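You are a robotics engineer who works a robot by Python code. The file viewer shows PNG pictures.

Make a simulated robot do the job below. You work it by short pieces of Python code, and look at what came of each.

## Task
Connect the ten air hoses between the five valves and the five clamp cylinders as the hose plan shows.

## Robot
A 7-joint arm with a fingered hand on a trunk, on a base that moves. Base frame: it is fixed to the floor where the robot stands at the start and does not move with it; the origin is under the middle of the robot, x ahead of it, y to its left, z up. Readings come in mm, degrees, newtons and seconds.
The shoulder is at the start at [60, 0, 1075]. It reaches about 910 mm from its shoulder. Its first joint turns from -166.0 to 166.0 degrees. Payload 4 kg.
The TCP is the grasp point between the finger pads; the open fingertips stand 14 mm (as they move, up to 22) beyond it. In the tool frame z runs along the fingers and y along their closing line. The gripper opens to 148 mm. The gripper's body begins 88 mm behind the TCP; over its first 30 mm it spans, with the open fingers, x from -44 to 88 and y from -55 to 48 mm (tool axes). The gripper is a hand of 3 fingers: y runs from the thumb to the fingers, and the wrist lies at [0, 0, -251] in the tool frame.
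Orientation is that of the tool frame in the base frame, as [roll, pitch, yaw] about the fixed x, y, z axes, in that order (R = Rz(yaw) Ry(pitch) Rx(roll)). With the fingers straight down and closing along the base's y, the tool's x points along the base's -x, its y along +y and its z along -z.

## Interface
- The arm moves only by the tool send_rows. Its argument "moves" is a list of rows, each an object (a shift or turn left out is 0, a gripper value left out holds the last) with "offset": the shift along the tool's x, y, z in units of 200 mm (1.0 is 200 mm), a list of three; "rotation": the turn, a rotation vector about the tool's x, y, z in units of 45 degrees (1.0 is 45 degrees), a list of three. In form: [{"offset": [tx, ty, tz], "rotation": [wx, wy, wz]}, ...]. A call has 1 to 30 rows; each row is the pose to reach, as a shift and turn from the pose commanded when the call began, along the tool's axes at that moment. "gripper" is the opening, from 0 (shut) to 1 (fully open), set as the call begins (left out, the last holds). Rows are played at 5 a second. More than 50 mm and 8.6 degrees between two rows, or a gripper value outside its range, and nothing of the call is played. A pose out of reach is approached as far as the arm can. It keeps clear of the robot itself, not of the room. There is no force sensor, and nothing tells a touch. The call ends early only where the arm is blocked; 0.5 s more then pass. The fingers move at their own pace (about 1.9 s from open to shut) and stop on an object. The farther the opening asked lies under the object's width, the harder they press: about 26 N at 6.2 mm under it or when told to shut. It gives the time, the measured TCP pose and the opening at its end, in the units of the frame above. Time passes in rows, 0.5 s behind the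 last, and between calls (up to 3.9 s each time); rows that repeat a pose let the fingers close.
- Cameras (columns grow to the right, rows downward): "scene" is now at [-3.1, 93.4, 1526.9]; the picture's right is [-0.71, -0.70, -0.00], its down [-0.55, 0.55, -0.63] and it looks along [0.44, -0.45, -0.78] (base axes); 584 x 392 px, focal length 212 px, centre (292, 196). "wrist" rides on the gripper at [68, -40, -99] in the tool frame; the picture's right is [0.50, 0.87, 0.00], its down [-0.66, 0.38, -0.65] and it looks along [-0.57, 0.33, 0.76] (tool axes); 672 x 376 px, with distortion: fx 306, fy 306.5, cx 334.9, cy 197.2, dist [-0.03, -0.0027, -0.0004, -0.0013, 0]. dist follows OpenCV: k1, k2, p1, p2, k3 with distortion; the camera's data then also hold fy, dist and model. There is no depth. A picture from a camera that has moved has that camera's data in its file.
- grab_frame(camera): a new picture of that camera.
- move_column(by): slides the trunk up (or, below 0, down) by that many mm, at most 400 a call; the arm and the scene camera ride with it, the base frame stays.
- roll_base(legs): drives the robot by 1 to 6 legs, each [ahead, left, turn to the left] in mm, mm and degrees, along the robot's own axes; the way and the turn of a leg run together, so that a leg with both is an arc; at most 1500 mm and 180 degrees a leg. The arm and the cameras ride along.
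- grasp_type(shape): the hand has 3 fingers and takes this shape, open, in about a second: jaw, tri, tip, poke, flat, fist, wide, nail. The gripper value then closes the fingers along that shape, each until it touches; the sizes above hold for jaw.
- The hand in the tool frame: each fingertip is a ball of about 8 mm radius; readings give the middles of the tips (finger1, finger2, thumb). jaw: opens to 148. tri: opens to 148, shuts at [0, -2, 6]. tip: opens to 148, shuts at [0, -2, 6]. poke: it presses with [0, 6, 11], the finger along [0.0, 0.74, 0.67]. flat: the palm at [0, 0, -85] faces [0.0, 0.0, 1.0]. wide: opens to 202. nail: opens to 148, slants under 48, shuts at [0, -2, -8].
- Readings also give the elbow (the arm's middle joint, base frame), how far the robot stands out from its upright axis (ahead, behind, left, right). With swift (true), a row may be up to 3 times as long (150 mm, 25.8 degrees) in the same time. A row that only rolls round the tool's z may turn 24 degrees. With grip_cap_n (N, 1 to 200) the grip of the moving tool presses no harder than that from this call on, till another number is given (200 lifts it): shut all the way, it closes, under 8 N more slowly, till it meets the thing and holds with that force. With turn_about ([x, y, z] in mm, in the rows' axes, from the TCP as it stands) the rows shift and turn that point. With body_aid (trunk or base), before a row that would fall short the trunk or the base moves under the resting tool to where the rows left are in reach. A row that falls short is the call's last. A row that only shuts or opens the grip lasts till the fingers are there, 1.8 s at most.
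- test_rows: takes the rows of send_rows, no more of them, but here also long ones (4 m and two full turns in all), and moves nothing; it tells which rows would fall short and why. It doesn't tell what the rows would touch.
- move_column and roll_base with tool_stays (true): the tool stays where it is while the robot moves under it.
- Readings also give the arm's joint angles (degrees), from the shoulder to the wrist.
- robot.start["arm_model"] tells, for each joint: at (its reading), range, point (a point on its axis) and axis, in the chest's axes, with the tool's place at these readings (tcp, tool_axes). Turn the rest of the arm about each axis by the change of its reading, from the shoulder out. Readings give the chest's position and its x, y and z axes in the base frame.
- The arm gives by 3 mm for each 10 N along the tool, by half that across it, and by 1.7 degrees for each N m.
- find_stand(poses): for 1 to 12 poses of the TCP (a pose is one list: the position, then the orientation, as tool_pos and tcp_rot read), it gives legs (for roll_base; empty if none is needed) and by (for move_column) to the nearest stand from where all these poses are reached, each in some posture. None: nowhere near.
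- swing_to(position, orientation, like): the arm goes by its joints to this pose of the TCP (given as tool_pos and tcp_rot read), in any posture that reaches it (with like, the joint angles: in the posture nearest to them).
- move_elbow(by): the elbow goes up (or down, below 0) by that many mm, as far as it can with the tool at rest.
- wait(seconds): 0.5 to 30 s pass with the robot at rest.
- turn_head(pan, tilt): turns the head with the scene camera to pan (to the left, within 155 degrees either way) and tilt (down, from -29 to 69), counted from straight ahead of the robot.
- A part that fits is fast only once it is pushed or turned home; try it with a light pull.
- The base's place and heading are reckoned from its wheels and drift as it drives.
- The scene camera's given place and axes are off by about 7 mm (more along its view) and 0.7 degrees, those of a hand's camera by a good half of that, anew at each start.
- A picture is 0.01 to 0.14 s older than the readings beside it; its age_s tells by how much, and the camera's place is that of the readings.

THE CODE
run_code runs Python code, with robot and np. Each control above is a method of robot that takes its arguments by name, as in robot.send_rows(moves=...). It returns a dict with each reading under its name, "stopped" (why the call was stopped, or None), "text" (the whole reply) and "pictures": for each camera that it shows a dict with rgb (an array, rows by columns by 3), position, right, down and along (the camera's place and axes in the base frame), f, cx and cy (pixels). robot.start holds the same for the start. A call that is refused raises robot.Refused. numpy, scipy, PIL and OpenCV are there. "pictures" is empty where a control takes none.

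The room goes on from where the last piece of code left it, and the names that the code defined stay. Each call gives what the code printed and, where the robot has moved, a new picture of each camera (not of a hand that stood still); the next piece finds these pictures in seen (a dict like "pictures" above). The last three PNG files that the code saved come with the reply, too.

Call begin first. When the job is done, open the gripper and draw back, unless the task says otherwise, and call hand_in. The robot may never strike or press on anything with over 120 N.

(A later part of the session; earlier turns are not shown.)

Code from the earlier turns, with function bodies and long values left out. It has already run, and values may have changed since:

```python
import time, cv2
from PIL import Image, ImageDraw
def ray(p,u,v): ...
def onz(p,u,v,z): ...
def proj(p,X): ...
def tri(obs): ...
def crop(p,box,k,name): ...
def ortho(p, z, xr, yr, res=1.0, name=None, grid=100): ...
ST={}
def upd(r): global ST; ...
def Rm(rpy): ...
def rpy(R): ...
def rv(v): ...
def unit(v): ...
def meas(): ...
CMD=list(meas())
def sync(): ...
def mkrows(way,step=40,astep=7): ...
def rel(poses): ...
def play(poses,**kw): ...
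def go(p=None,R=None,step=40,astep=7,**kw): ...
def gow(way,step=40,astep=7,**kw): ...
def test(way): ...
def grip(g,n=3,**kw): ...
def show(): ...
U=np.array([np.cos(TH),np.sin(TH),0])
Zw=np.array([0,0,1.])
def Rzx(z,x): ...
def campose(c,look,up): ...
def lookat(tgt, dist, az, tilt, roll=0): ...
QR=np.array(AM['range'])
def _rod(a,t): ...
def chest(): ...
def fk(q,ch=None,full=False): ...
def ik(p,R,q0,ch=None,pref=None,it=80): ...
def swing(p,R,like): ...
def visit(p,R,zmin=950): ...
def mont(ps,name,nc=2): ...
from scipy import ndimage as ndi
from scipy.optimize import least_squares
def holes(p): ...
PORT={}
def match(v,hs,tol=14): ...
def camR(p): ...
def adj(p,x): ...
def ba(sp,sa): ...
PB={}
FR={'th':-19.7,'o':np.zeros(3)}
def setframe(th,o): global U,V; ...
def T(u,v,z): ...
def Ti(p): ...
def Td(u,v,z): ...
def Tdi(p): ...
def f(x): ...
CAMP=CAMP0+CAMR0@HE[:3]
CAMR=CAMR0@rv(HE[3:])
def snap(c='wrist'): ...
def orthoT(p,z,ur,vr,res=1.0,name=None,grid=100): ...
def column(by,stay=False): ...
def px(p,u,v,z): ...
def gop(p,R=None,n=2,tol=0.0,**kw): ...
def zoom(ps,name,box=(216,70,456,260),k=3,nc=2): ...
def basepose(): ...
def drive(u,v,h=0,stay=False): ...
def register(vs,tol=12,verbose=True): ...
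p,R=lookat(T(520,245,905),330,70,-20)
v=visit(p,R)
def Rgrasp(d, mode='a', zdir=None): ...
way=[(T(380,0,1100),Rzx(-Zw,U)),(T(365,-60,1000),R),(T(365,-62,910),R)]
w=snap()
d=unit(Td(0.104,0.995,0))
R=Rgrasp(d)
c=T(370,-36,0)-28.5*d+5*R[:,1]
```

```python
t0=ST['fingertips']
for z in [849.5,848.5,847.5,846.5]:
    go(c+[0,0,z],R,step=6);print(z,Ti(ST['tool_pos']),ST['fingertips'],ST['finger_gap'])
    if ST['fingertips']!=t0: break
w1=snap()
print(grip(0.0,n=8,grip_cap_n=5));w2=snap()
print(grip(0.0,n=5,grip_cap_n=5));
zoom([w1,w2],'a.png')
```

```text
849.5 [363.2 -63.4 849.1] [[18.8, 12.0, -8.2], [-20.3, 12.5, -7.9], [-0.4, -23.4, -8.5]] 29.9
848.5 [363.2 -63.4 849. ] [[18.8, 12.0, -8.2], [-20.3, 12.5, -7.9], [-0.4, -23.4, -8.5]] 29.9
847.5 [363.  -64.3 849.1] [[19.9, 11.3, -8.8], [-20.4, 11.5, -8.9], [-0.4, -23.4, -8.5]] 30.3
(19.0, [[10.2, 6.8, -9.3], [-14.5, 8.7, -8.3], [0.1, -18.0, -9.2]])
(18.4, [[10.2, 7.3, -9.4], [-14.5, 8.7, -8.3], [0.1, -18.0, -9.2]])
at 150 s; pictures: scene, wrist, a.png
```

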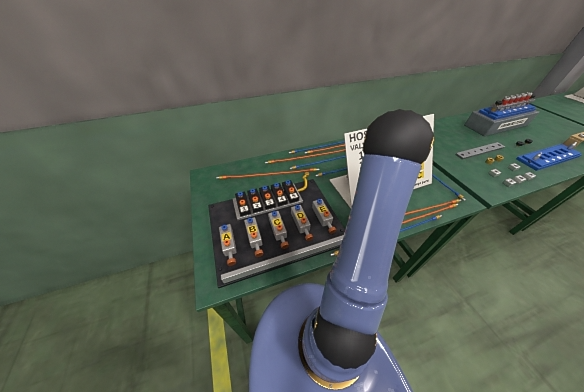

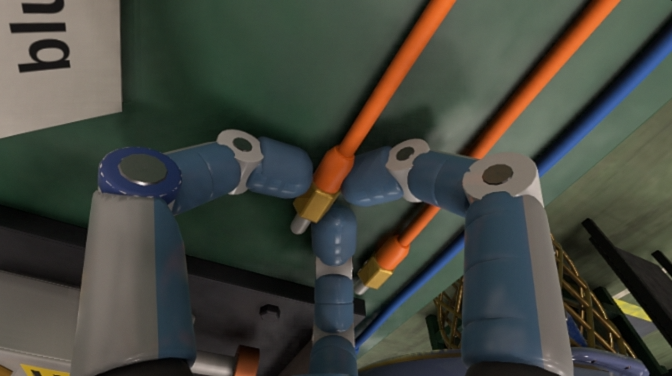

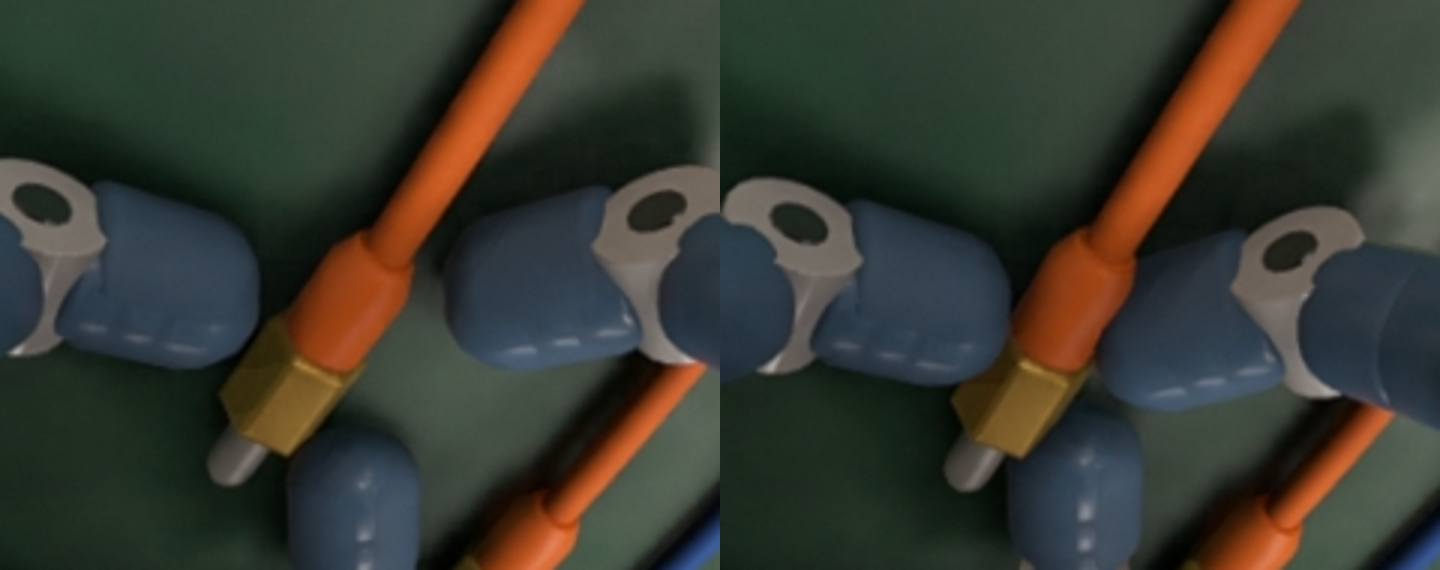

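```python
go(c+[0,0,870],R,step=6);print(ST['fingertips'],ST['finger_gap']);ws=[snap()]
for cap in [10,20,200]:
    print(cap,grip(0.0,n=5,grip_cap_n=cap));ws.append(snap())
zoom(ws,'a.png')
```

```text
[[9.1, 5.5, -9.5], [-12.7, 8.0, -9.2], [-0.6, -16.8, -9.7]] 16.1
10 (14.7, [[8.0, 5.9, -8.7], [-13.1, 6.7, -8.9], [-0.6, -16.8, -9.7]])
20 (13.6, [[8.0, 5.9, -8.7], [-13.1, 6.7, -8.9], [-0.5, -17.2, -8.5]])
200 (13.5, [[8.0, 5.9, -8.7], [-13.1, 6.7, -8.9], [-0.5, -17.2, -8.5]])
at 154 s; pictures: scene, wrist, a.png
```

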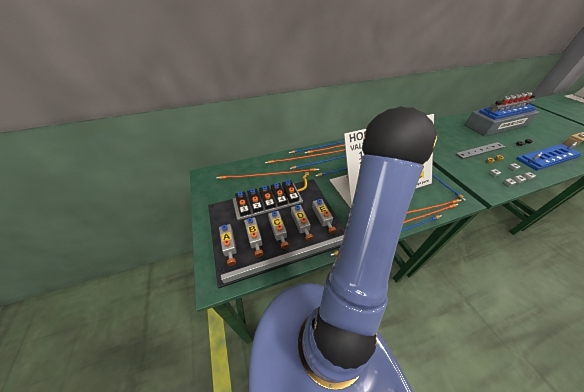

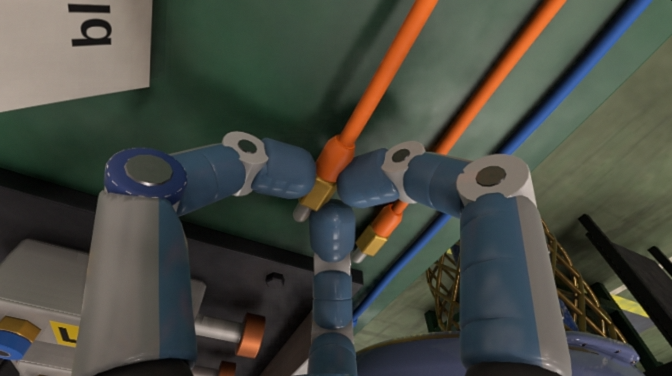

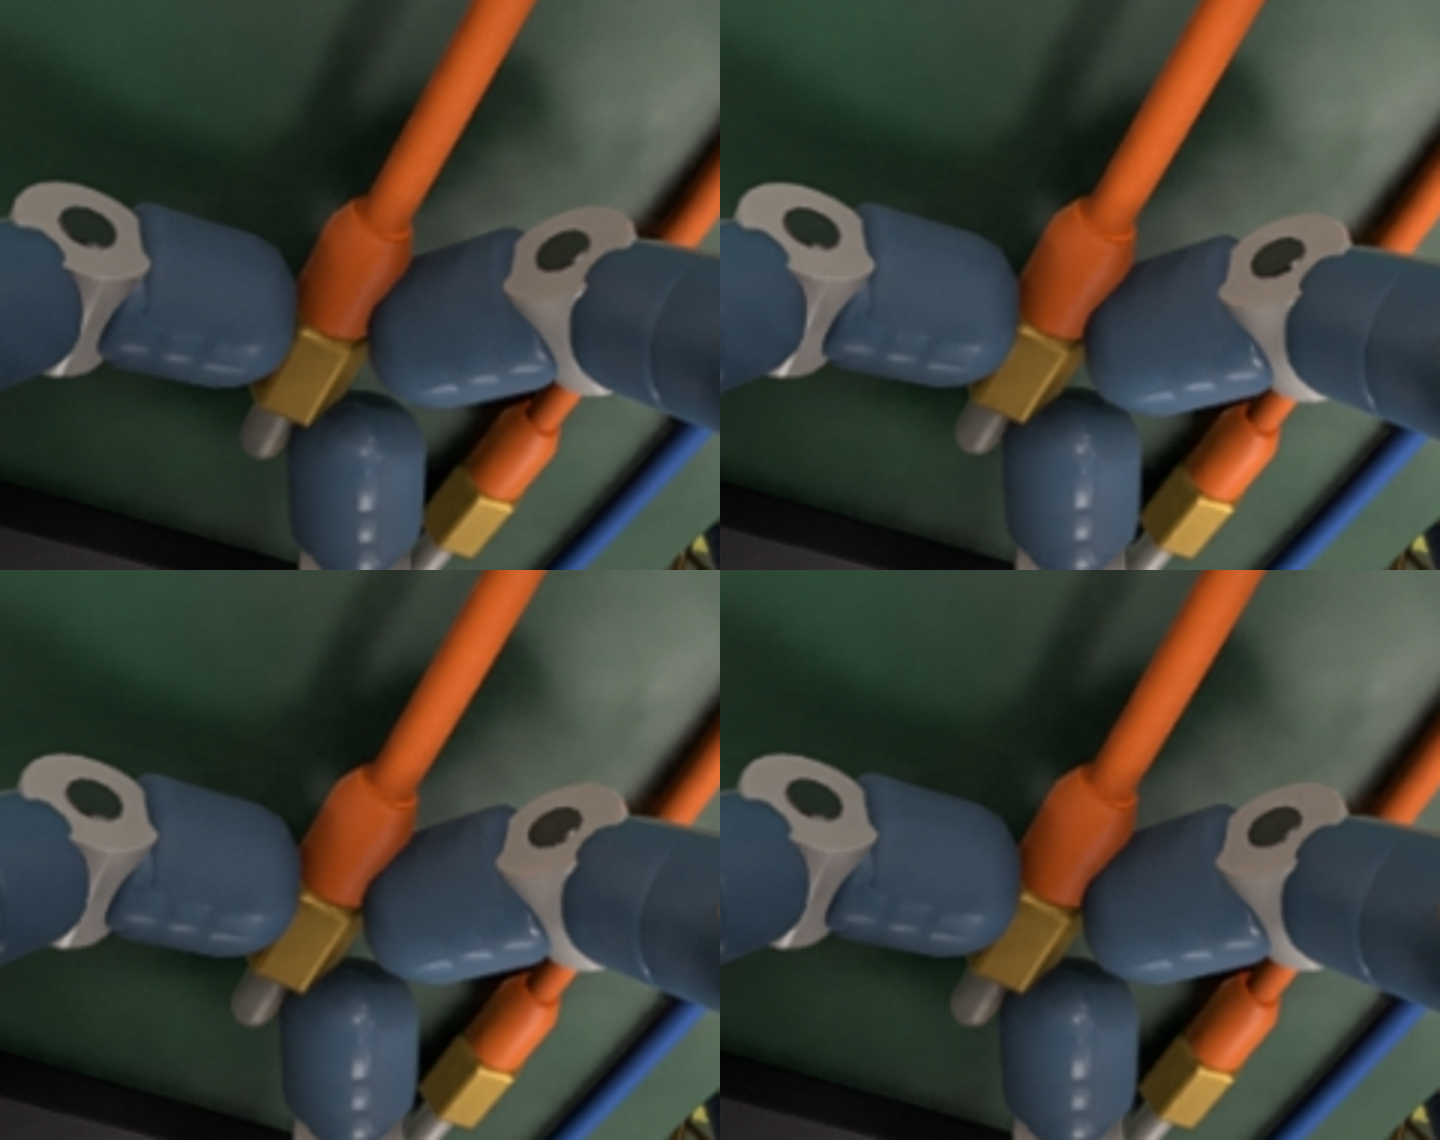

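```python
upd(robot.turn_head(pan=-25,tilt=50))
Rg=R.copy()
ss=[];ws=[]
for a,z in [(30,950),(60,990),(90,1010)]:
    Rn=rv(-a*U)@Rg
    print(Tdi(Rn[:,2]),test([(T(365,-70,z),Rn)]).split('\n')[0])
    ok=go(T(365,-70,z),Rn,step=15,astep=4);show();print(ST['fingertips'])
    ss.append(snap('scene'));ws.append(snap())
    if not ok or ST['finger_gap']<5: break
zoom(ws,'a.png');zoom(ss,'b.png',(200,100,520,300),2.5)
```

```text
[ 0.  -0.5 -0.9] every row is in reach
pos [321.8, -188.1, 951.6] rot [-176.3, -30.0, -116.8] q [-15.8, 21.0, -51.7, 126.3, -21.7, 25.3, 173.1] elb [273.7, 155.9, 1380.1] gap 12.6 chest [76.7, 215.4, 1075.3] t 157.3
[[8.0, 5.9, -8.7], [-13.1, 6.7, -8.9], [-0.2, -16.1, -8.9]]
[-0.  -0.9 -0.5] every row is in reach
pos [323.3, -189.7, 989.7] rot [-169.8, -59.8, -121.2] q [-50.4, 58.1, -82.7, 135.1, -1.4, 11.1, 173.6] elb [399.5, 314.2, 1248.7] gap 12.5 chest [76.9, 215.4, 1075.3] t 159.7
[[8.0, 5.9, -8.7], [-13.3, 6.2, -8.6], [-0.2, -16.1, -8.9]]
[ 0. -1. -0.] every row is in reach
pos [321.5, -189.3, 1010.4] rot [-89.7, -84.2, 160.2] q [-58.1, 101.3, -82.0, 135.8, 25.6, 12.0, 173.5] elb [411.4, 374.1, 1004.1] gap 12.5 chest [76.9, 215.6, 1075.3] t 162.2
[[8.0, 5.9, -8.7], [-13.3, 6.2, -8.6], [-0.2, -16.1, -8.9]]
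at 162 s; pictures: scene, wrist, a.png, b.png
```

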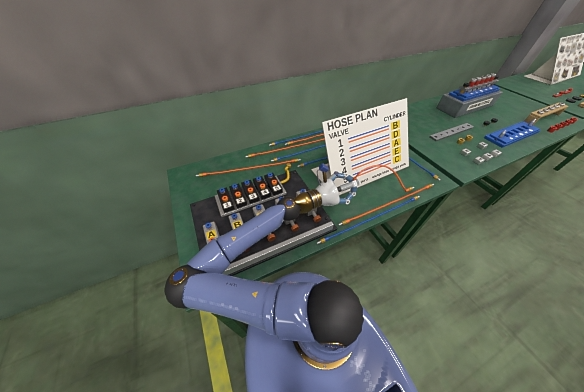

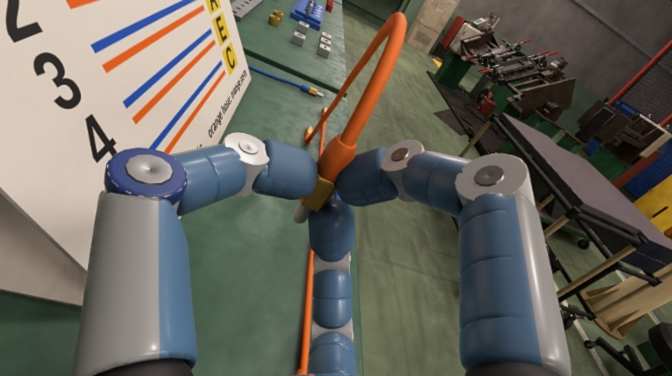

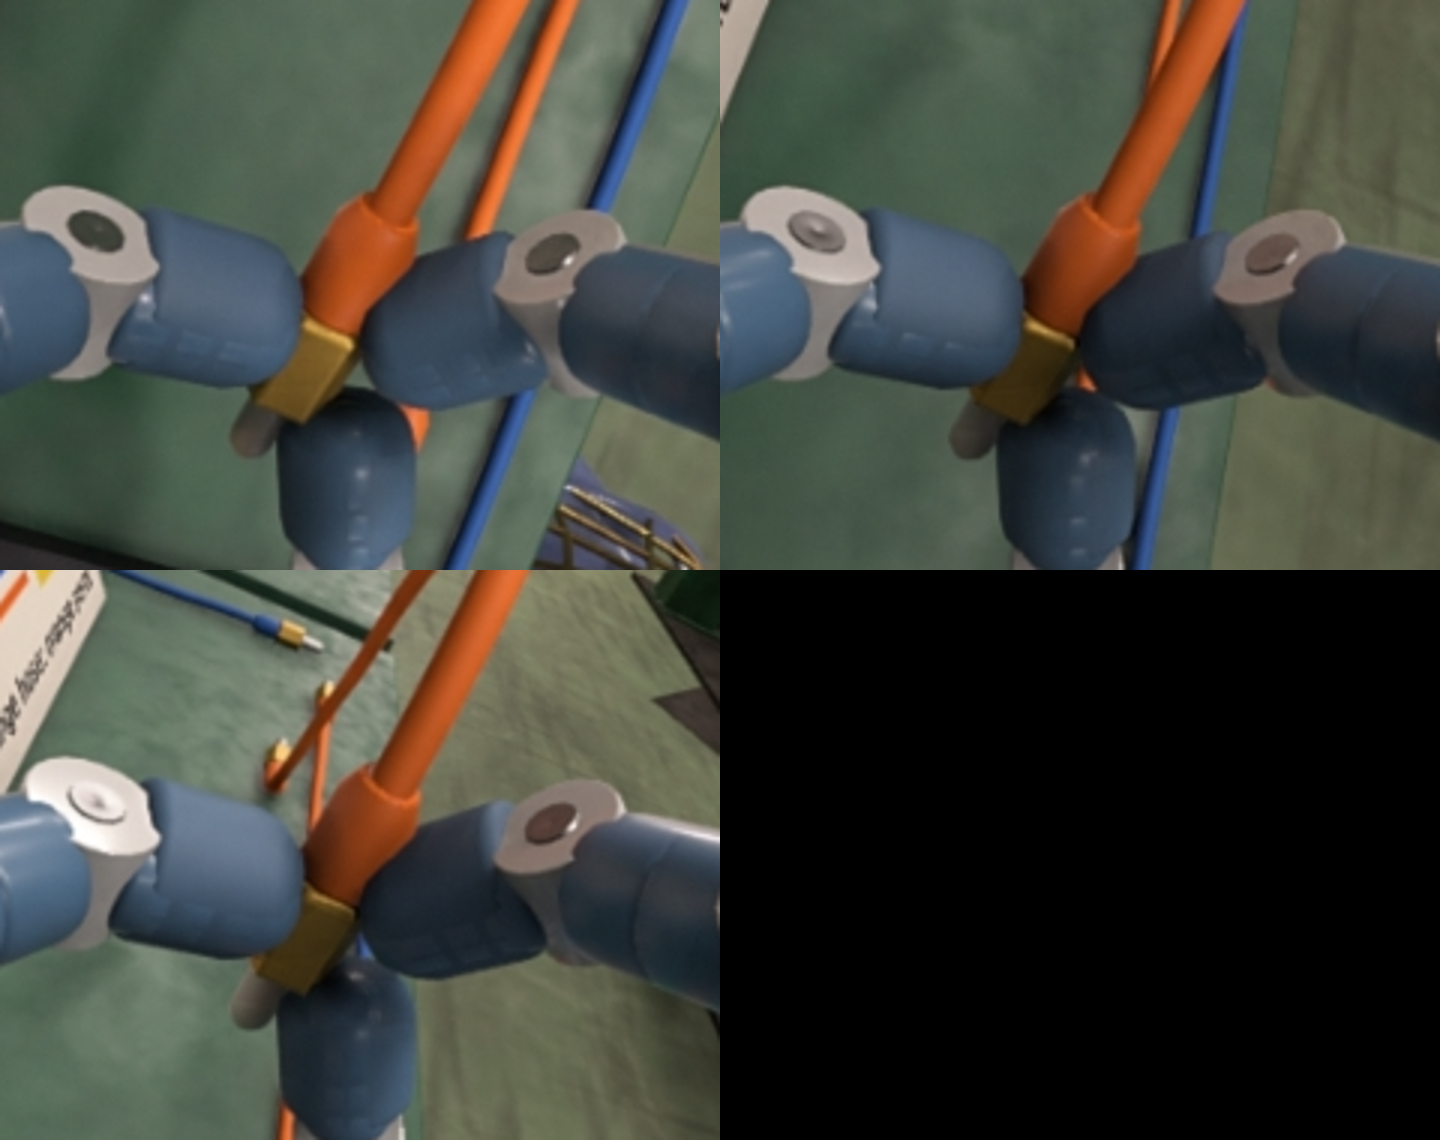

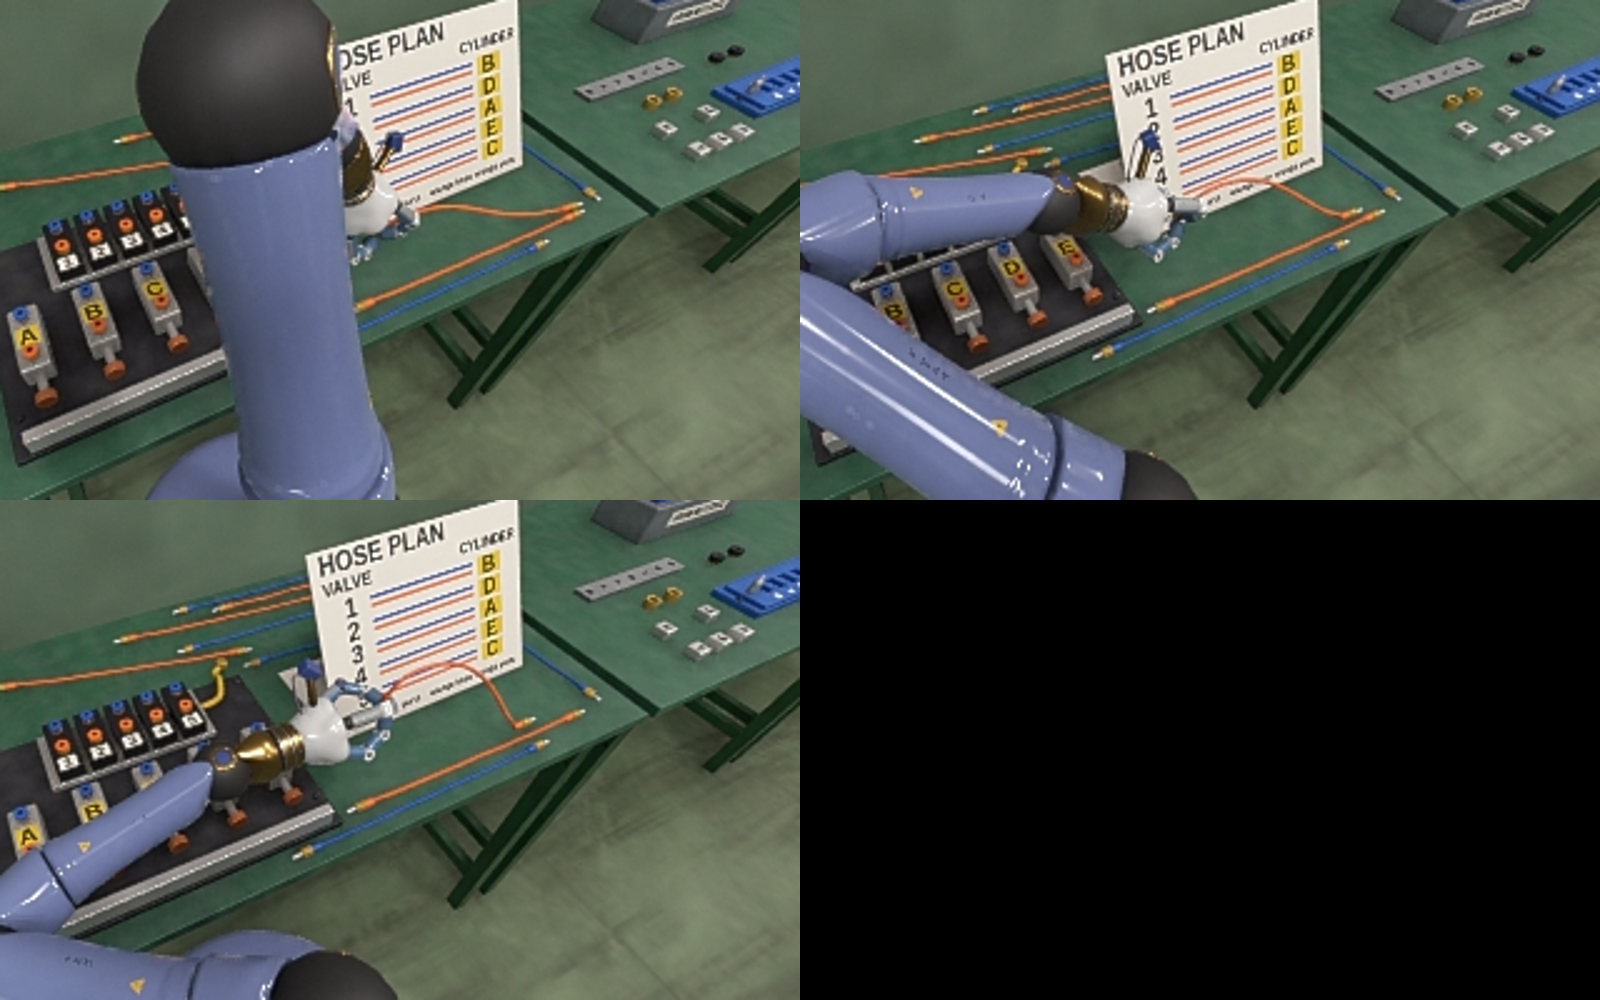

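```python
sH=ss[-1]
pts=[(385,697),(400,680),(420,668),(445,662),(470,670),(490,685),(505,705),(515,725),(535,720)]
for a,b in pts:
    o,dd=ray(sH,200+a/2.5,100+(b-500)/2.5);X=o+dd*(355-Ti(o)[0])/(dd@U);print(Ti(X),end=' ')
print()
for a,z in [(60,1000),(30,960),(0,910)]:
    ok=go(T(365,-70,z),rv(-a*U)@Rg,step=15,astep=4);show()
    if not ok: break
CT={'position':CAMP,'right':CAMR[:,0],'down':CAMR[:,1],'along':CAMR[:,2],'f':306.0,'fy':306.5,'cx':334.9,'cy':197.2,'dist':np.array([-0.03,-0.0027,-0.0004,-0.0013,0])}
def onx(u,v,x):
    o,d=ray(CT,u,v);return o+d*(x-o[0])/d[0]
for nm,a,b in [('nail',(246,148),(146,166)),('jaw',(281,160),(191,178)),('jawopen',(113,89),(92,165)),('jaw.25',(251,147),(155,166))]:
    print(nm,onx(*a,8),onx(*b,10))
```

```text
[ 355.   -26.7 1056.6] [ 355.   -42.7 1079.3] [ 355.   -69.8 1088.7] [ 355.  -110.3 1083.3] [ 355.  -165.7 1048.5] [ 355.  -225.4  996.6] [ 355.  -289.7  926.9] [ 355.  -351.9  850.2] [ 355.  -404.3  838.6] 
pos [322.7, -190.2, 1000.5] rot [-169.8, -59.5, -121.3] q [-51.8, 62.6, -88.0, 134.9, 28.0, 13.7, 143.7] elb [404.0, 322.8, 1226.9] gap 12.5 chest [76.7, 214.8, 1072.3] t 164.4
pos [322.3, -188.8, 959.5] rot [-176.6, -29.9, -116.5] q [-33.6, 36.8, -78.4, 125.7, 25.9, 28.1, 129.2] elb [343.4, 212.3, 1338.5] gap 12.5 chest [76.6, 214.8, 1072.3] t 166.3
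pos [322.9, -189.6, 910.2] rot [-179.9, -0.1, -115.6] q [2.6, 35.8, -54.0, 110.5, 36.6, 52.6, 111.0] elb [321.7, 88.2, 1333.6] gap 12.7 chest [76.4, 214.8, 1072.3] t 168.4
nail [  8.  -37.5 -15.2] [ 10.  -57.3 -42. ]
jaw [  8.  -25.2 -13.1] [ 10.  -47.1 -40.1]
jawopen [  8.  -78.2 -15.6] [ 10.  -66.  -47.9]
jaw.25 [  8.  -36.2 -13.4] [ 10.  -55.6 -40.9]
at 168 s; pictures: scene, wrist
```

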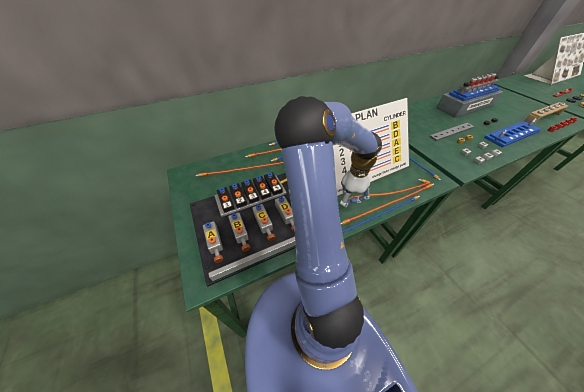

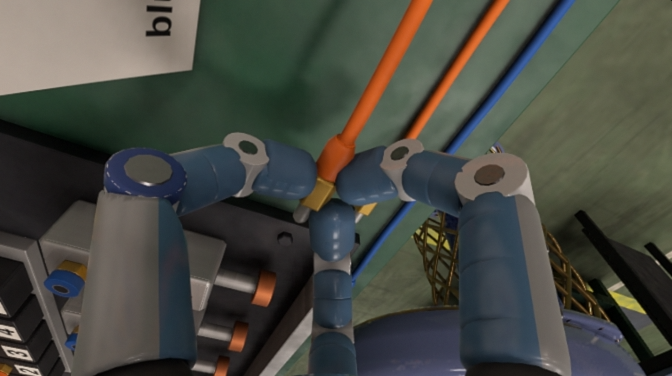

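```python
go(T(365,-70,852),Rg,step=15);print(grip(0.22));go(T(365,-70,930),Rg,step=20)
wl=snap();orthoT(wl,856.5,(300,420),(-130,10),0.2,'a.png',10)
go(T(365,-70,1020),Rg);upd(robot.grasp_type(shape='jaw'));show()

# ---------- clearance model (table coords)
BOX={'table':((270,915),(-600,545),(820,850)),'board':((306,660),(8,482),(850,858)),'rail':((312,330),(30,460),(858,893)),
     'valves':((533,640),(118,372),(858,900)),'wall':((975,1200),(-3000,3000),(0,3000)),'signbase':((445,640),(-492,-62),(850,856)),'supply':((595,712),(5,110),(850,885)),'table2':((270,915),(-1900,-630),(820,850))}
for i in range(5):
    v=425-90*i;BOX['cyl'+'ABCDE'[i]]=((402,500),(v-17,v+17),(858,900));BOX['pad'+'ABCDE'[i]]=((355,402),(v-13,v+13),(865,892))
def envdist(P,skip=(),plugged=()):
    Q=Ti(P);D={}
    for k,b in BOX.items():
        lo=np.array([x[0] for x in b]);hi=np.array([x[1] for x in b]);e=np.maximum(lo-Q,Q-hi)
        D[k]=np.where((e<0).all(1),e.max(1),np.linalg.norm(np.maximum(e,0),axis=1))
    for k,X in PB.items():
        top=914.6+(33 if k in plugged else 0)
        e=np.stack([np.linalg.norm(Q[:,:2]-X[:2],axis=1)-9.5,Q[:,2]-top],1)
        D[k]=np.where((e<0).all(1),e.max(1),np.linalg.norm(np.maximum(e,0),axis=1))
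    # sign face: from (447,850) to (598,1122)
    a=np.array([447,850.]);b=np.array([598,1122.]);ab=b-a;t=np.clip(((Q[:,[0,2]]-a)@ab)/(ab@ab),0,1)
    D['sign']=np.hypot(np.linalg.norm(Q[:,[0,2]]-a-t[:,None]*ab,axis=1),np.maximum(0,np.maximum(Q[:,1]+62,-492-Q[:,1])))-4
    for k in skip: D.pop(k,None)
    return D
def seg(a,b,r0,r1,n): 
    t=np.linspace(0,1,n)[:,None];return np.c_[np.array(a)*(1-t)+np.array(b)*t,r0*(1-t)+r1*t]
def handpts(rt=15,shape='jaw'):
    if shape=='nail': ch=[(rt,-8.5,8),(rt+21,-15,9.5),(rt+40,-42,11.5),(40,-95,12)]
    else: ch=[(rt,6,8),(np.interp(rt,[14,26,82],[25,36,78]),-13.5,9.5),(np.interp(rt,[14,26,82],[47,56,66]),-41,11.5),(40,-95,12)]
    S=[]
    for az in (30,150,-90):
        e=np.array([np.cos(np.radians(az)),np.sin(np.radians(az)),0])
        for a,b in zip(ch[:-1],ch[1:]): S.append(seg(e*a[0]+[0,0,a[1]],e*b[0]+[0,0,b[1]],a[2],b[2],4))
    S.append(np.array([[0,0,-130,52],[0,0,-175,40],[0,0,-215,42],[0,0,-251,48],[74,-42,-112,26],[55,-32,-135,16]]))
    return np.vstack(S)
def armpts(q,ch=None):
    p,R,ps,ax=fk(q,ch,True)
    return np.vstack([seg(ps[1],ps[3],62,62,6),seg(ps[3],ps[5],60,42,7)])
PLUGGED=set()
def clear(p,R,q=None,rt=15,shape='jaw',skip=(),ch=None,top=2):
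    H=handpts(rt,shape);S=np.c_[H[:,:3]@R.T+p,H[:,3]]
    if q is not None: S=np.vstack([S,armpts(q,ch)])
    D=envdist(S[:,:3],skip,PLUGGED);out=sorted((round(float((d-S[:,3]).min()),1),k,int((d-S[:,3]).argmin())) for k,d in D.items())
    return out[:top]
def track(poses,q=None,ch=None):
    q=np.array(ST['joint angles'],float) if q is None else np.array(q,float);Qs=[];E=[]
    for p,R in poses:
        q,e,a=ik(p,R,q,ch,it=25);Qs.append(q);E.append(max(e,a))
    return np.array(Qs),np.array(E)
def check(way,rt=30,shape='jaw',q=None,verbose=True):
    ps=mkrows(way,25,5);Qs,E=track(ps,q)
    mg=np.minimum(Qs-QR[:,0],QR[:,1]-Qs).min(0)
    cl=[clear(p,R,qq,rt,shape,top=1)[0] for (p,R),qq in zip(ps,Qs)];i=int(np.argmin([c[0] for c in cl]))
    ez=min(fk(qq,None,True)[2][3][2] for qq in Qs)
    if verbose: print('err',round(E.max(),1),'margins',mg.round(0),'qend',Qs[-1].round(0),'clear',cl[i],'at',i,'/',len(ps),'minelbow',round(ez))
    return E.max(),mg.min(),cl[i][0],ez,Qs[-1]
def RD(d,tilt,top):
    # slanted grasp: d stem direction, tool z leans toward d by tilt; finger 'top' is over the stem
    d=unit(d);n=unit(Zw-d*(d@Zw));t=np.radians(tilt)
    z=-n*np.cos(t)+d*np.sin(t);up=n*np.sin(t)+d*np.cos(t)
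    az={'t':-90,'f1':30,'f2':150}[top]
    return Rzx(z,up)@rv([0,0,-az])
d=unit(Td(0.1,1,0))
for top in ['t','f1']:
    R=RD(d,50,top);print(top);check([(T(365,-110,960),R),(T(367,-70,862),R)])
```

```text
(32.6, [[20.0, 12.0, -7.0], [-20.8, 11.6, -7.6], [-0.1, -24.9, -8.6]])
pos [322.7, -189.5, 1019.1] rot [180.0, -0.1, -115.6] q [-4.1, 26.8, -62.7, 102.2, 25.6, 67.0, 119.5] elb [288.1, 118.7, 1366.0] gap 142.6 chest [76.5, 214.8, 1072.3] t 174.6
t
err 0.0 margins [114.  57.  87.  45. 120.   3.  58.] qend [ 46.  61. -23.  74.  42.  98.  16.] clear (-11.3, 'table', 0) at 25 / 26 minelbow 1206
f1
err 134.5 margins [117.  30.  66.  11.  88.   1.   1.] qend [ 29.  88. -75.  57.  76. 114. 171.] clear (-11.3, 'table', 12) at 35 / 36 minelbow 1075
at 175 s; pictures: scene, wrist, a.png
```

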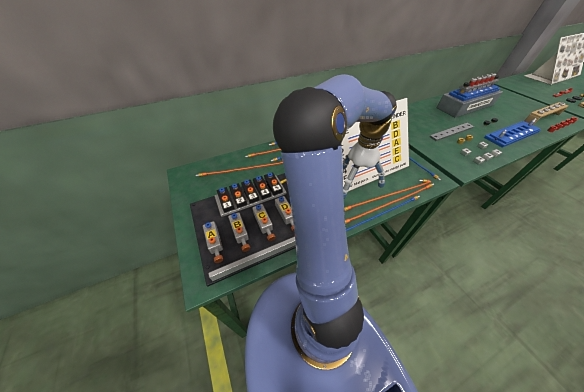

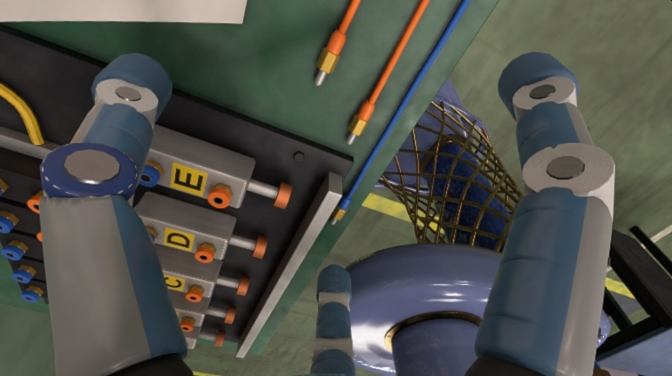

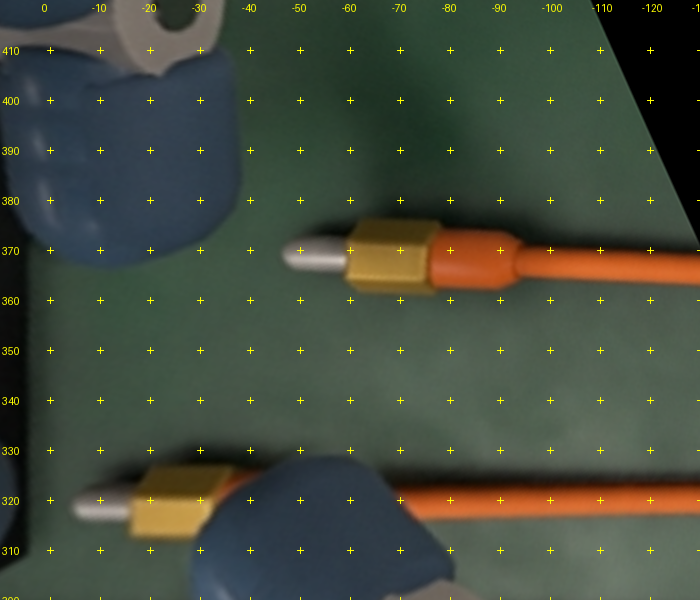

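```python
ZT=849.6
def Dpose(tip,d,tilt,top,s=35,r=15.5,h=None):
    R=RD(d,tilt,top);az=np.radians({'t':-90,'f1':30,'f2':150}[top])
    m=np.array([-np.cos(az)*r/2,-np.sin(az)*r/2,5.5])
    c=np.array(tip)-s*unit(d);c[2]=(ZT+8 if h is None else h)
    return c-R@m,R
def g_of_r(r): return (np.interp(r,[5.6,15.5,23,26.5,45,82],[0,15,29.6,37,74,148]))/148
tip=T(369.5,-46.5,856.5);d=unit(Td(0.03,1,0))
p,R=Dpose(tip,d,50,'t')
way=[(p+[0,0,110]-30*d,R),(p+[0,0,30],R)]
check(way,21);print(clear(p,R,None,20,top=4))
gow(way,gripper=g_of_r(20));show();print(ST['fingertips'])
upd(robot.wait(seconds=0.5));w=snap();orthoT(w,856.5,(330,410),(-130,-10),0.15,'a.png',10)
```

```text
err 3.1 margins [113.  59.  87.  45. 122.   1.  58.] qend [ 48.  59. -19.  69.  37. 103.  18.] clear (27.3, 'table', 0) at 24 / 25 minelbow 1215
[(-2.3, 'table', 0), (26.3, 'signbase', 7), (27.0, 'sign', 7), (66.2, 'board', 24)]
pos [321.8, -201.9, 896.5] rot [-129.9, -0.2, -21.4] q [48.3, 59.8, -19.7, 68.2, 37.4, 102.9, 17.8] elb [236.7, -95.5, 1214.7] gap 23.7 chest [78.5, 216.2, 1073.4] t 178.7
[[16.6, 10.1, 5.8], [-17.0, 10.1, 6.3], [-0.2, -20.7, 6.5]]
at 179 s; pictures: scene, wrist, a.png
```

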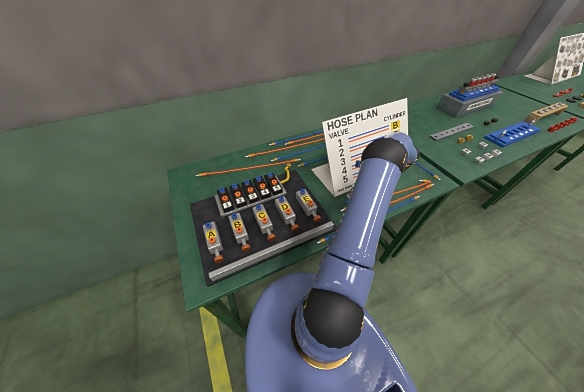

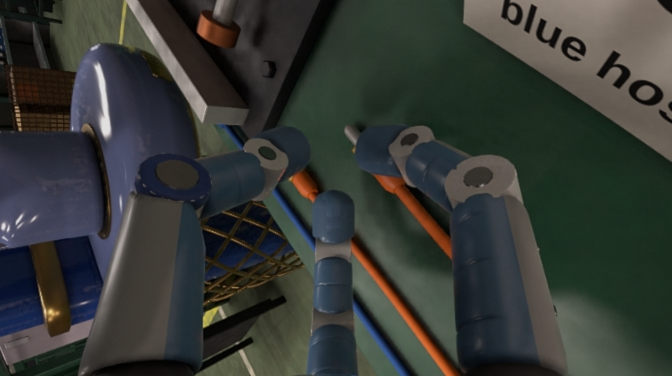

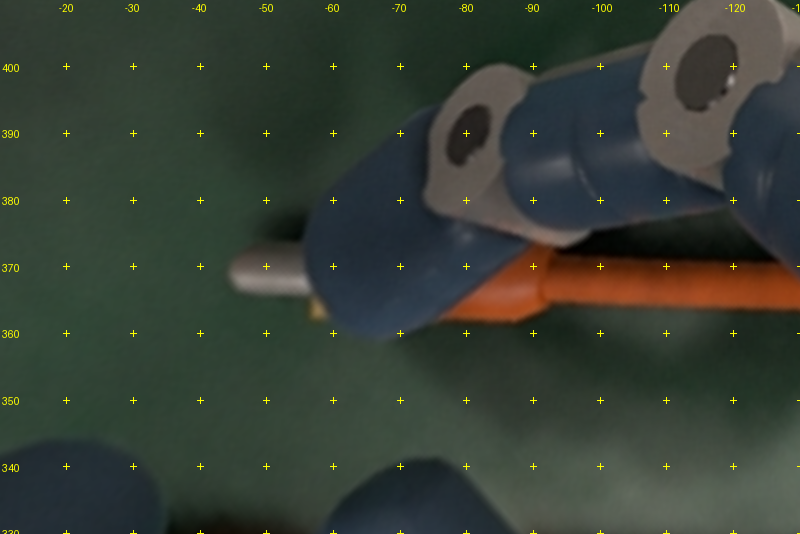

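```python
go(p+[0,0,2],R,step=8);print(Ti(ST['tool_pos'])-Ti(p),ST['fingertips']);ws=[snap()]
go(p+[0,0,-1],R,step=8);print(Ti(ST['tool_pos'])-Ti(p),ST['fingertips'])
print(grip(0.0,n=6,grip_cap_n=12));ws.append(snap())
go(p+[0,0,25],R,step=6);print(ST['fingertips'],ST['finger_gap']);ws.append(snap())
print(grip(0.0,n=5,grip_cap_n=200));ws.append(snap())
zoom(ws,'a.png')
```

```text
[-0.4 -0.5  3.1] [[17.6, 9.1, 5.1], [-16.9, 8.6, 6.1], [-0.2, -20.7, 6.5]]
[-0.2 -1.8  1. ] [[17.3, 8.1, 5.6], [-16.7, 8.3, 5.2], [-0.2, -20.7, 6.5]]
(5.1, [[9.4, 2.7, 4.2], [-10.5, 3.1, 5.4], [0.1, -5.0, 4.7]])
[[9.0, 3.2, 5.1], [-10.4, 1.9, 4.5], [-0.4, -1.8, 1.8]] 4.7
(4.1, [[9.0, 3.2, 5.1], [-10.3, 3.2, 6.0], [-0.3, 0.2, 1.4]])
at 186 s; pictures: scene, wrist, a.png
```

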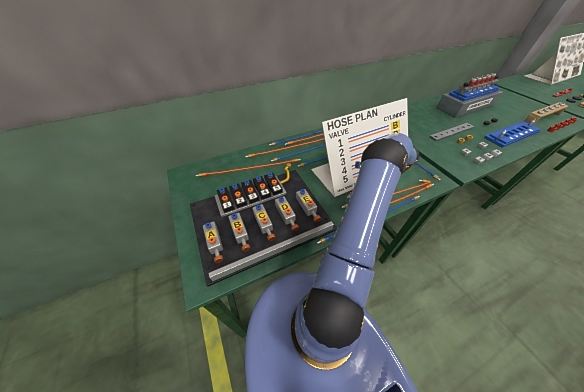

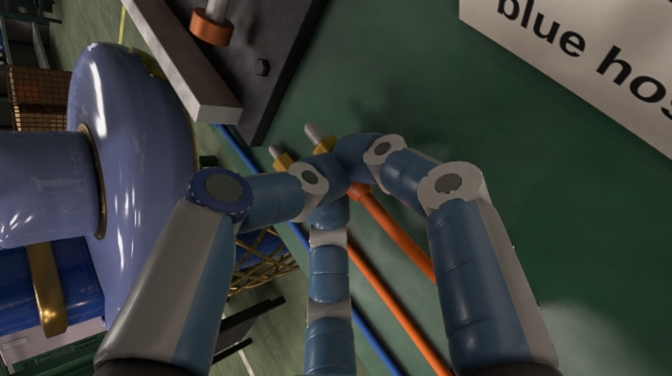

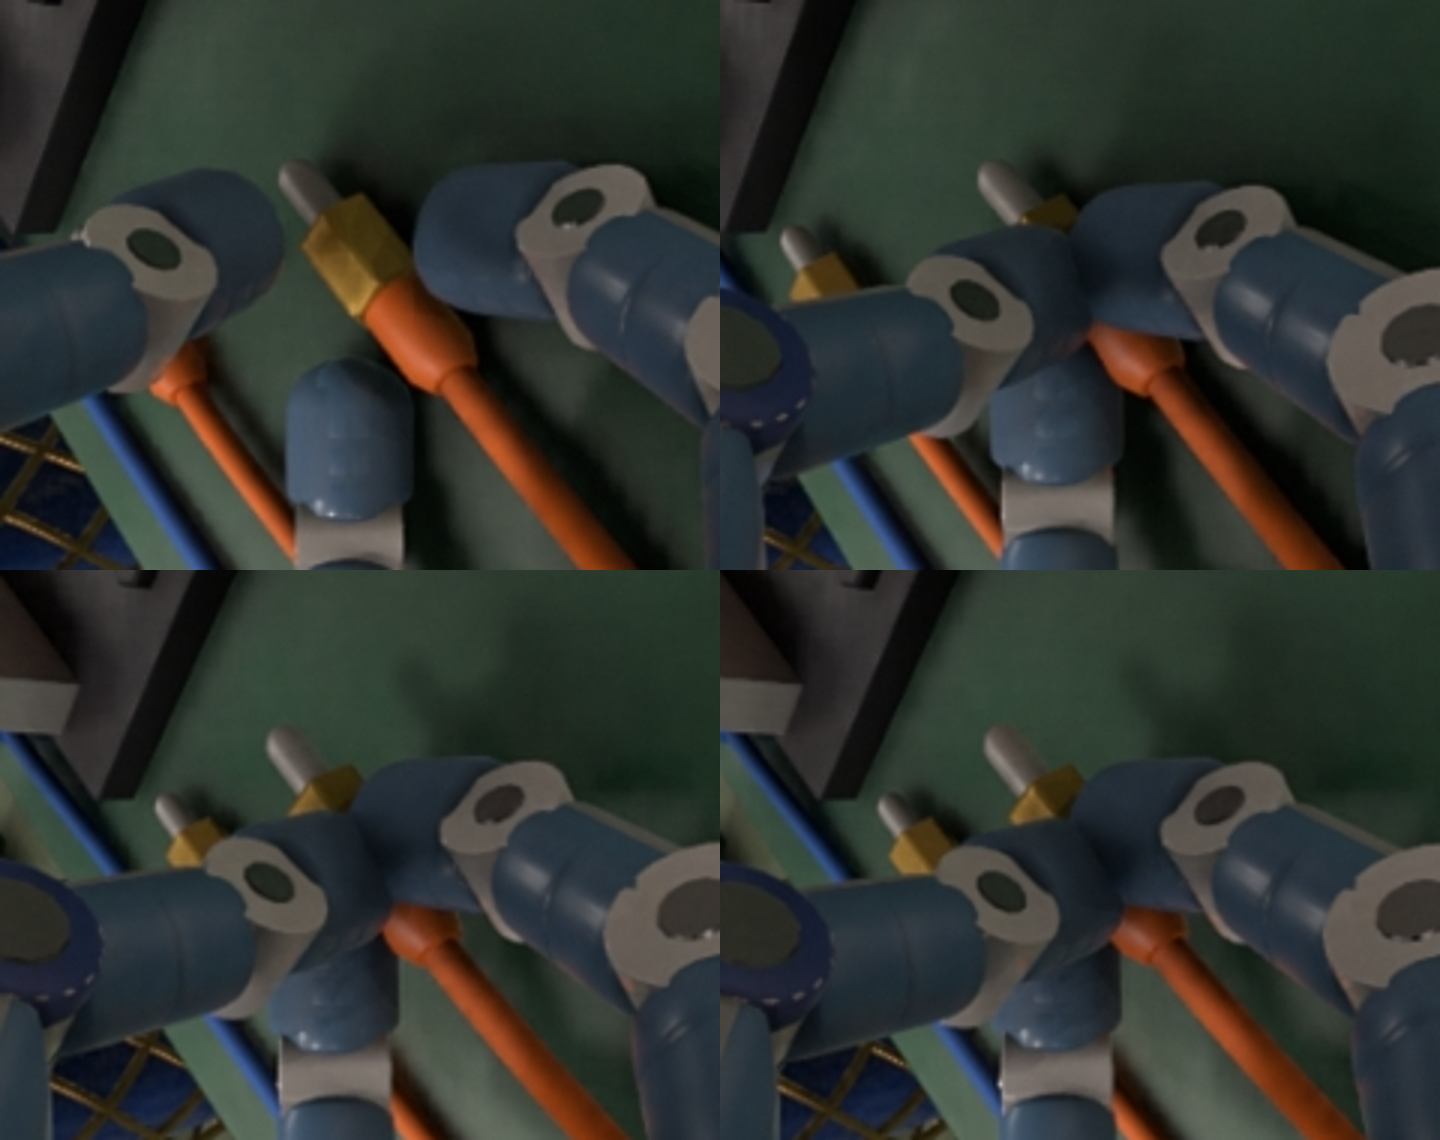

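```python
from scipy.spatial import ConvexHull
DIM=dict(rs=3.5,s1=15.0,s2=31.0,af=13.0,rv=5.75,s3=41.5,s4=48.0,re=4.0)
def ring(s,r,n=24,ph=0):
    a=np.arange(n)*2*np.pi/n+ph;return np.stack([r*np.cos(a),r*np.sin(a),np.full(n,-s)],1)
def parts():
    D=DIM
    return [np.vstack([ring(0,1.7),ring(1,2.6),ring(3.5,D['rs']),ring(D['s1'],D['rs'])]),
            np.vstack([ring(D['s1'],D['af']/3**.5,6),ring(D['s2'],D['af']/3**.5,6)]),
            np.vstack([ring(D['s2'],D['rv']),ring(D['s3'],D['rv']),ring(D['s4'],D['re'])]),
            np.vstack([ring(D['s4'],3),ring(D['s4']+10,3)])]
def frame_d(d,roll=0):
    d=unit(d);a=np.eye(3)[np.argmin(np.abs(d))];return Rzx(d,a)@rv([0,0,roll])
def classes(rgb):
    h=cv2.cvtColor(rgb.astype(np.float32)/255,cv2.COLOR_RGB2HSV);H,S,Vv=h[...,0],h[...,1],h[...,2]
    return {'brass':(H>29)&(H<56)&(S>0.42),'o':(H>5)&(H<=29)&(S>0.5),'b':(H>212)&(H<235)&(S>0.6),
            'stem':(S<0.26)&((H<70)|(H>300)|(S<0.08))&(Vv>0.2),'fing':(H>195)&(H<228)&(S>0.22)&(S<=0.6)}
def contour(p,tip,R,step=2.0):
    PS=[P@R.T+tip for P in parts()];UV=[proj(p,P) for P in PS];HU=[ConvexHull(uv).vertices for uv in UV]
    c=R.T@(np.array(p['position'])-tip);sc=-c[2];cuts=[DIM['s1'],DIM['s2'],DIM['s4']]
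    out=[]
    for i in range(3):
        occ=[j for j in range(4) if (j>i and sc>cuts[j-1]) or (j<i and sc<cuts[j])]
        h=HU[i];P=parts()[i];acc=0
        for a,b in zip(h,np.roll(h,-1)):
            e=UV[i][b]-UV[i][a];L=np.linalg.norm(e)
            if L<1e-6: continue
            n=np.array([e[1],-e[0]])/L
            ts=np.arange(acc,L,step);acc=(ts[-1]+step-L) if len(ts) else acc-L
            for t in ts:
                uv=UV[i][a]+e*t/L
                if any(cv2.pointPolygonTest(UV[j][HU[j]].astype(np.float32),(float(uv[0]),float(uv[1])),True)>-0.8 for j in occ): continue
                out.append((i,P[a]+(P[b]-P[a])*t/L,uv,n))
    return out,[UV[i][HU[i]] for i in range(4)]
def samp(im,uv): 
    uv=np.asarray(uv,np.float32);return cv2.remap(im,uv[...,0],uv[...,1],cv2.INTER_LINEAR)
def edges(p,tip,R,col,rng):
    if 'cl' not in p:
        p['cl']={k:v.astype(np.float32) for k,v in classes(p['rgb']).items()};p['fl']=p['rgb'].astype(np.float32)
    C,_=contour(p,tip,R);ts=np.arange(-rng-2,rng+2.01,0.25);out=[]
    if not C: return out
    uv=np.array([c[2] for c in C])[:,None]+ts[None,:,None]*np.array([c[3] for c in C])[:,None]
    prof=samp(p['fl'],uv);cl={k:samp(v,uv) for k,v in p['cl'].items()}
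    G=np.linalg.norm(prof[:,4:]-prof[:,:-4],axis=2);G=ndi.gaussian_filter1d(np.pad(G,((0,0),(2,2))),1.5,axis=1)
    for k,(i,X,u0,n) in enumerate(C):
        key=['stem','brass',col][i];m=cl[key][k];g=G[k];best=None
        for j in range(8,len(ts)-8):
            if g[j]>=g[j-1] and g[j]>g[j+1] and g[j]>8 and m[j-8:j-3].mean()>0.55 and m[j+5:j+9].mean()<0.45:
                sc=g[j]/(1+(ts[j]/rng)**2)
                if best is None or sc>best[0]: best=(sc,j)
        if best:
            j=best[1];dj=0.5*(g[j-1]-g[j+1])/(g[j-1]-2*g[j]+g[j+1]-1e-9)
            fing=cl['fing'][k][j+5:j+9].mean()>0.5
            out.append((X,u0+n*(ts[j]+dj*0.25),n,fing,i))
    return out
def fitplug(ps,tip,d,col,prior=None,rolls=(0,20,40),rngs=(5,3,2,1.5,1.5),sp=6,sa=20):
    best=None;tip0=np.array(tip,float);d0=unit(d)
    for roll in rolls:
        t=tip0.copy();R=frame_d(d0,roll)
        for rng in rngs:
            Es=[edges(p,t,R,col,rng) for p in ps];piv=np.array([0,0,-25.])
            A=[(p,np.array([e[0] for e in E]),np.array([e[1] for e in E]),np.array([e[2] for e in E]),np.array([e[3] for e in E])) for p,E in zip(ps,Es) if len(E)]
            if not A: break
            def pose(x):
                Rn=R@rv(x[3:]);return t+R@piv+x[:3]-Rn@piv,Rn
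            def f(x):
                tn,Rn=pose(x);r=[]
                for p,X,uv,n,fg in A:
                    e=((proj(p,X@Rn.T+tn)-uv)*n).sum(1);r.append(np.where(fg&(e>0),0.15*e,e)/0.4)
                r.append((tn-tip0)/sp);r.append(np.degrees(Rn[:,2]-d0)/sa)
                if prior: r.append(np.atleast_1d(prior(tn,Rn[:,2])))
                return np.concatenate(r)
            s=least_squares(f,np.zeros(6),loss='cauchy',f_scale=max(1,rng*0.8));t,R=pose(s.x)
        else:
            r=s.fun[:sum(len(a[1]) for a in A)];sc=np.exp(-r**2/2).sum()
            if best is None or sc>best[0]: best=(sc,t,R,len(r),s)
    if best is None: return None
    sc,t,R,n,s=best
    cov=np.linalg.pinv(s.jac.T@s.jac)
    return dict(tip=t,R=R,d=R[:,2],score=round(sc,1),n=n,sd=np.sqrt(np.diag(cov)))
def overlay(p,fits,name=None,box=None,k=6,pts=()):
    hs=[h for F in fits for h in contour(p,F['tip'],F['R'])[1][:3]]
    if box is None:
        a=np.vstack(hs);c=(a.min(0)+a.max(0))/2;box=(int(c[0]-60),int(c[1]-60),int(c[0]+60),int(c[1]+60))
    im=Image.fromarray(p['rgb']).crop(box);im=im.resize((int(im.width*k),int(im.height*k)),Image.BICUBIC);dr=ImageDraw.Draw(im)
    tr=lambda h:[((x+.5-box[0])*k,(y+.5-box[1])*k) for x,y in h]
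    for h in hs: dr.line(tr(np.vstack([h,h[:1]])),fill=(255,255,255),width=1)
    for X in pts:
        x,y=tr(proj(p,X))[0];dr.line([(x-7,y),(x+7,y)],fill=(0,255,255));dr.line([(x,y-7),(x,y+7)],fill=(0,255,255))
    if name: im.save(name)
    return np.array(im)
def toolview(p):
    q=dict(CT);q['rgb']=p['rgb'];return q
t0=time.time()
F=fitplug([ws[0]],tip,d,'o',prior=lambda t,dd:[(t[2]-20*dd[2]-856.2)/0.3,dd[2]/0.02]);print(Ti(F['tip']),Tdi(F['d']*100),F['score'],F['n'],F['sd'],time.time()-t0)
pt,Rt=CMD[0]-[0,0,23],CMD[1]
ti=Rt.T@(F['tip']-pt);di=Rt.T@F['d'];print(ti,di*100)
tv=toolview(ws[3]);F2=fitplug([tv],ti,di,'o',rngs=(8,6,4,3,2,1.5));print(F2['tip'],F2['d']*100,F2['score'],F2['n'],F2['sd'])
mont([overlay(ws[0],[F]),overlay(tv,[F2],pts=ST['fingertips'])],'a.png')
```

```text
[370.3 -45.6 856.4] [ 4.1 99.9  0.4] 54.1 79 [0.1 0.3 0.3 0.2 0.5 1.2] 0.47747349739074707
[  0.8 -12.8  35.1] [  1.1 -64.6  76.3]
[ -0.4 -15.   37.6] [  5.3 -70.2  71. ] 37.3 48 [0.4 0.2 0.7 0.6 0.4 1.6]
at 186 s; pictures: a.png
```

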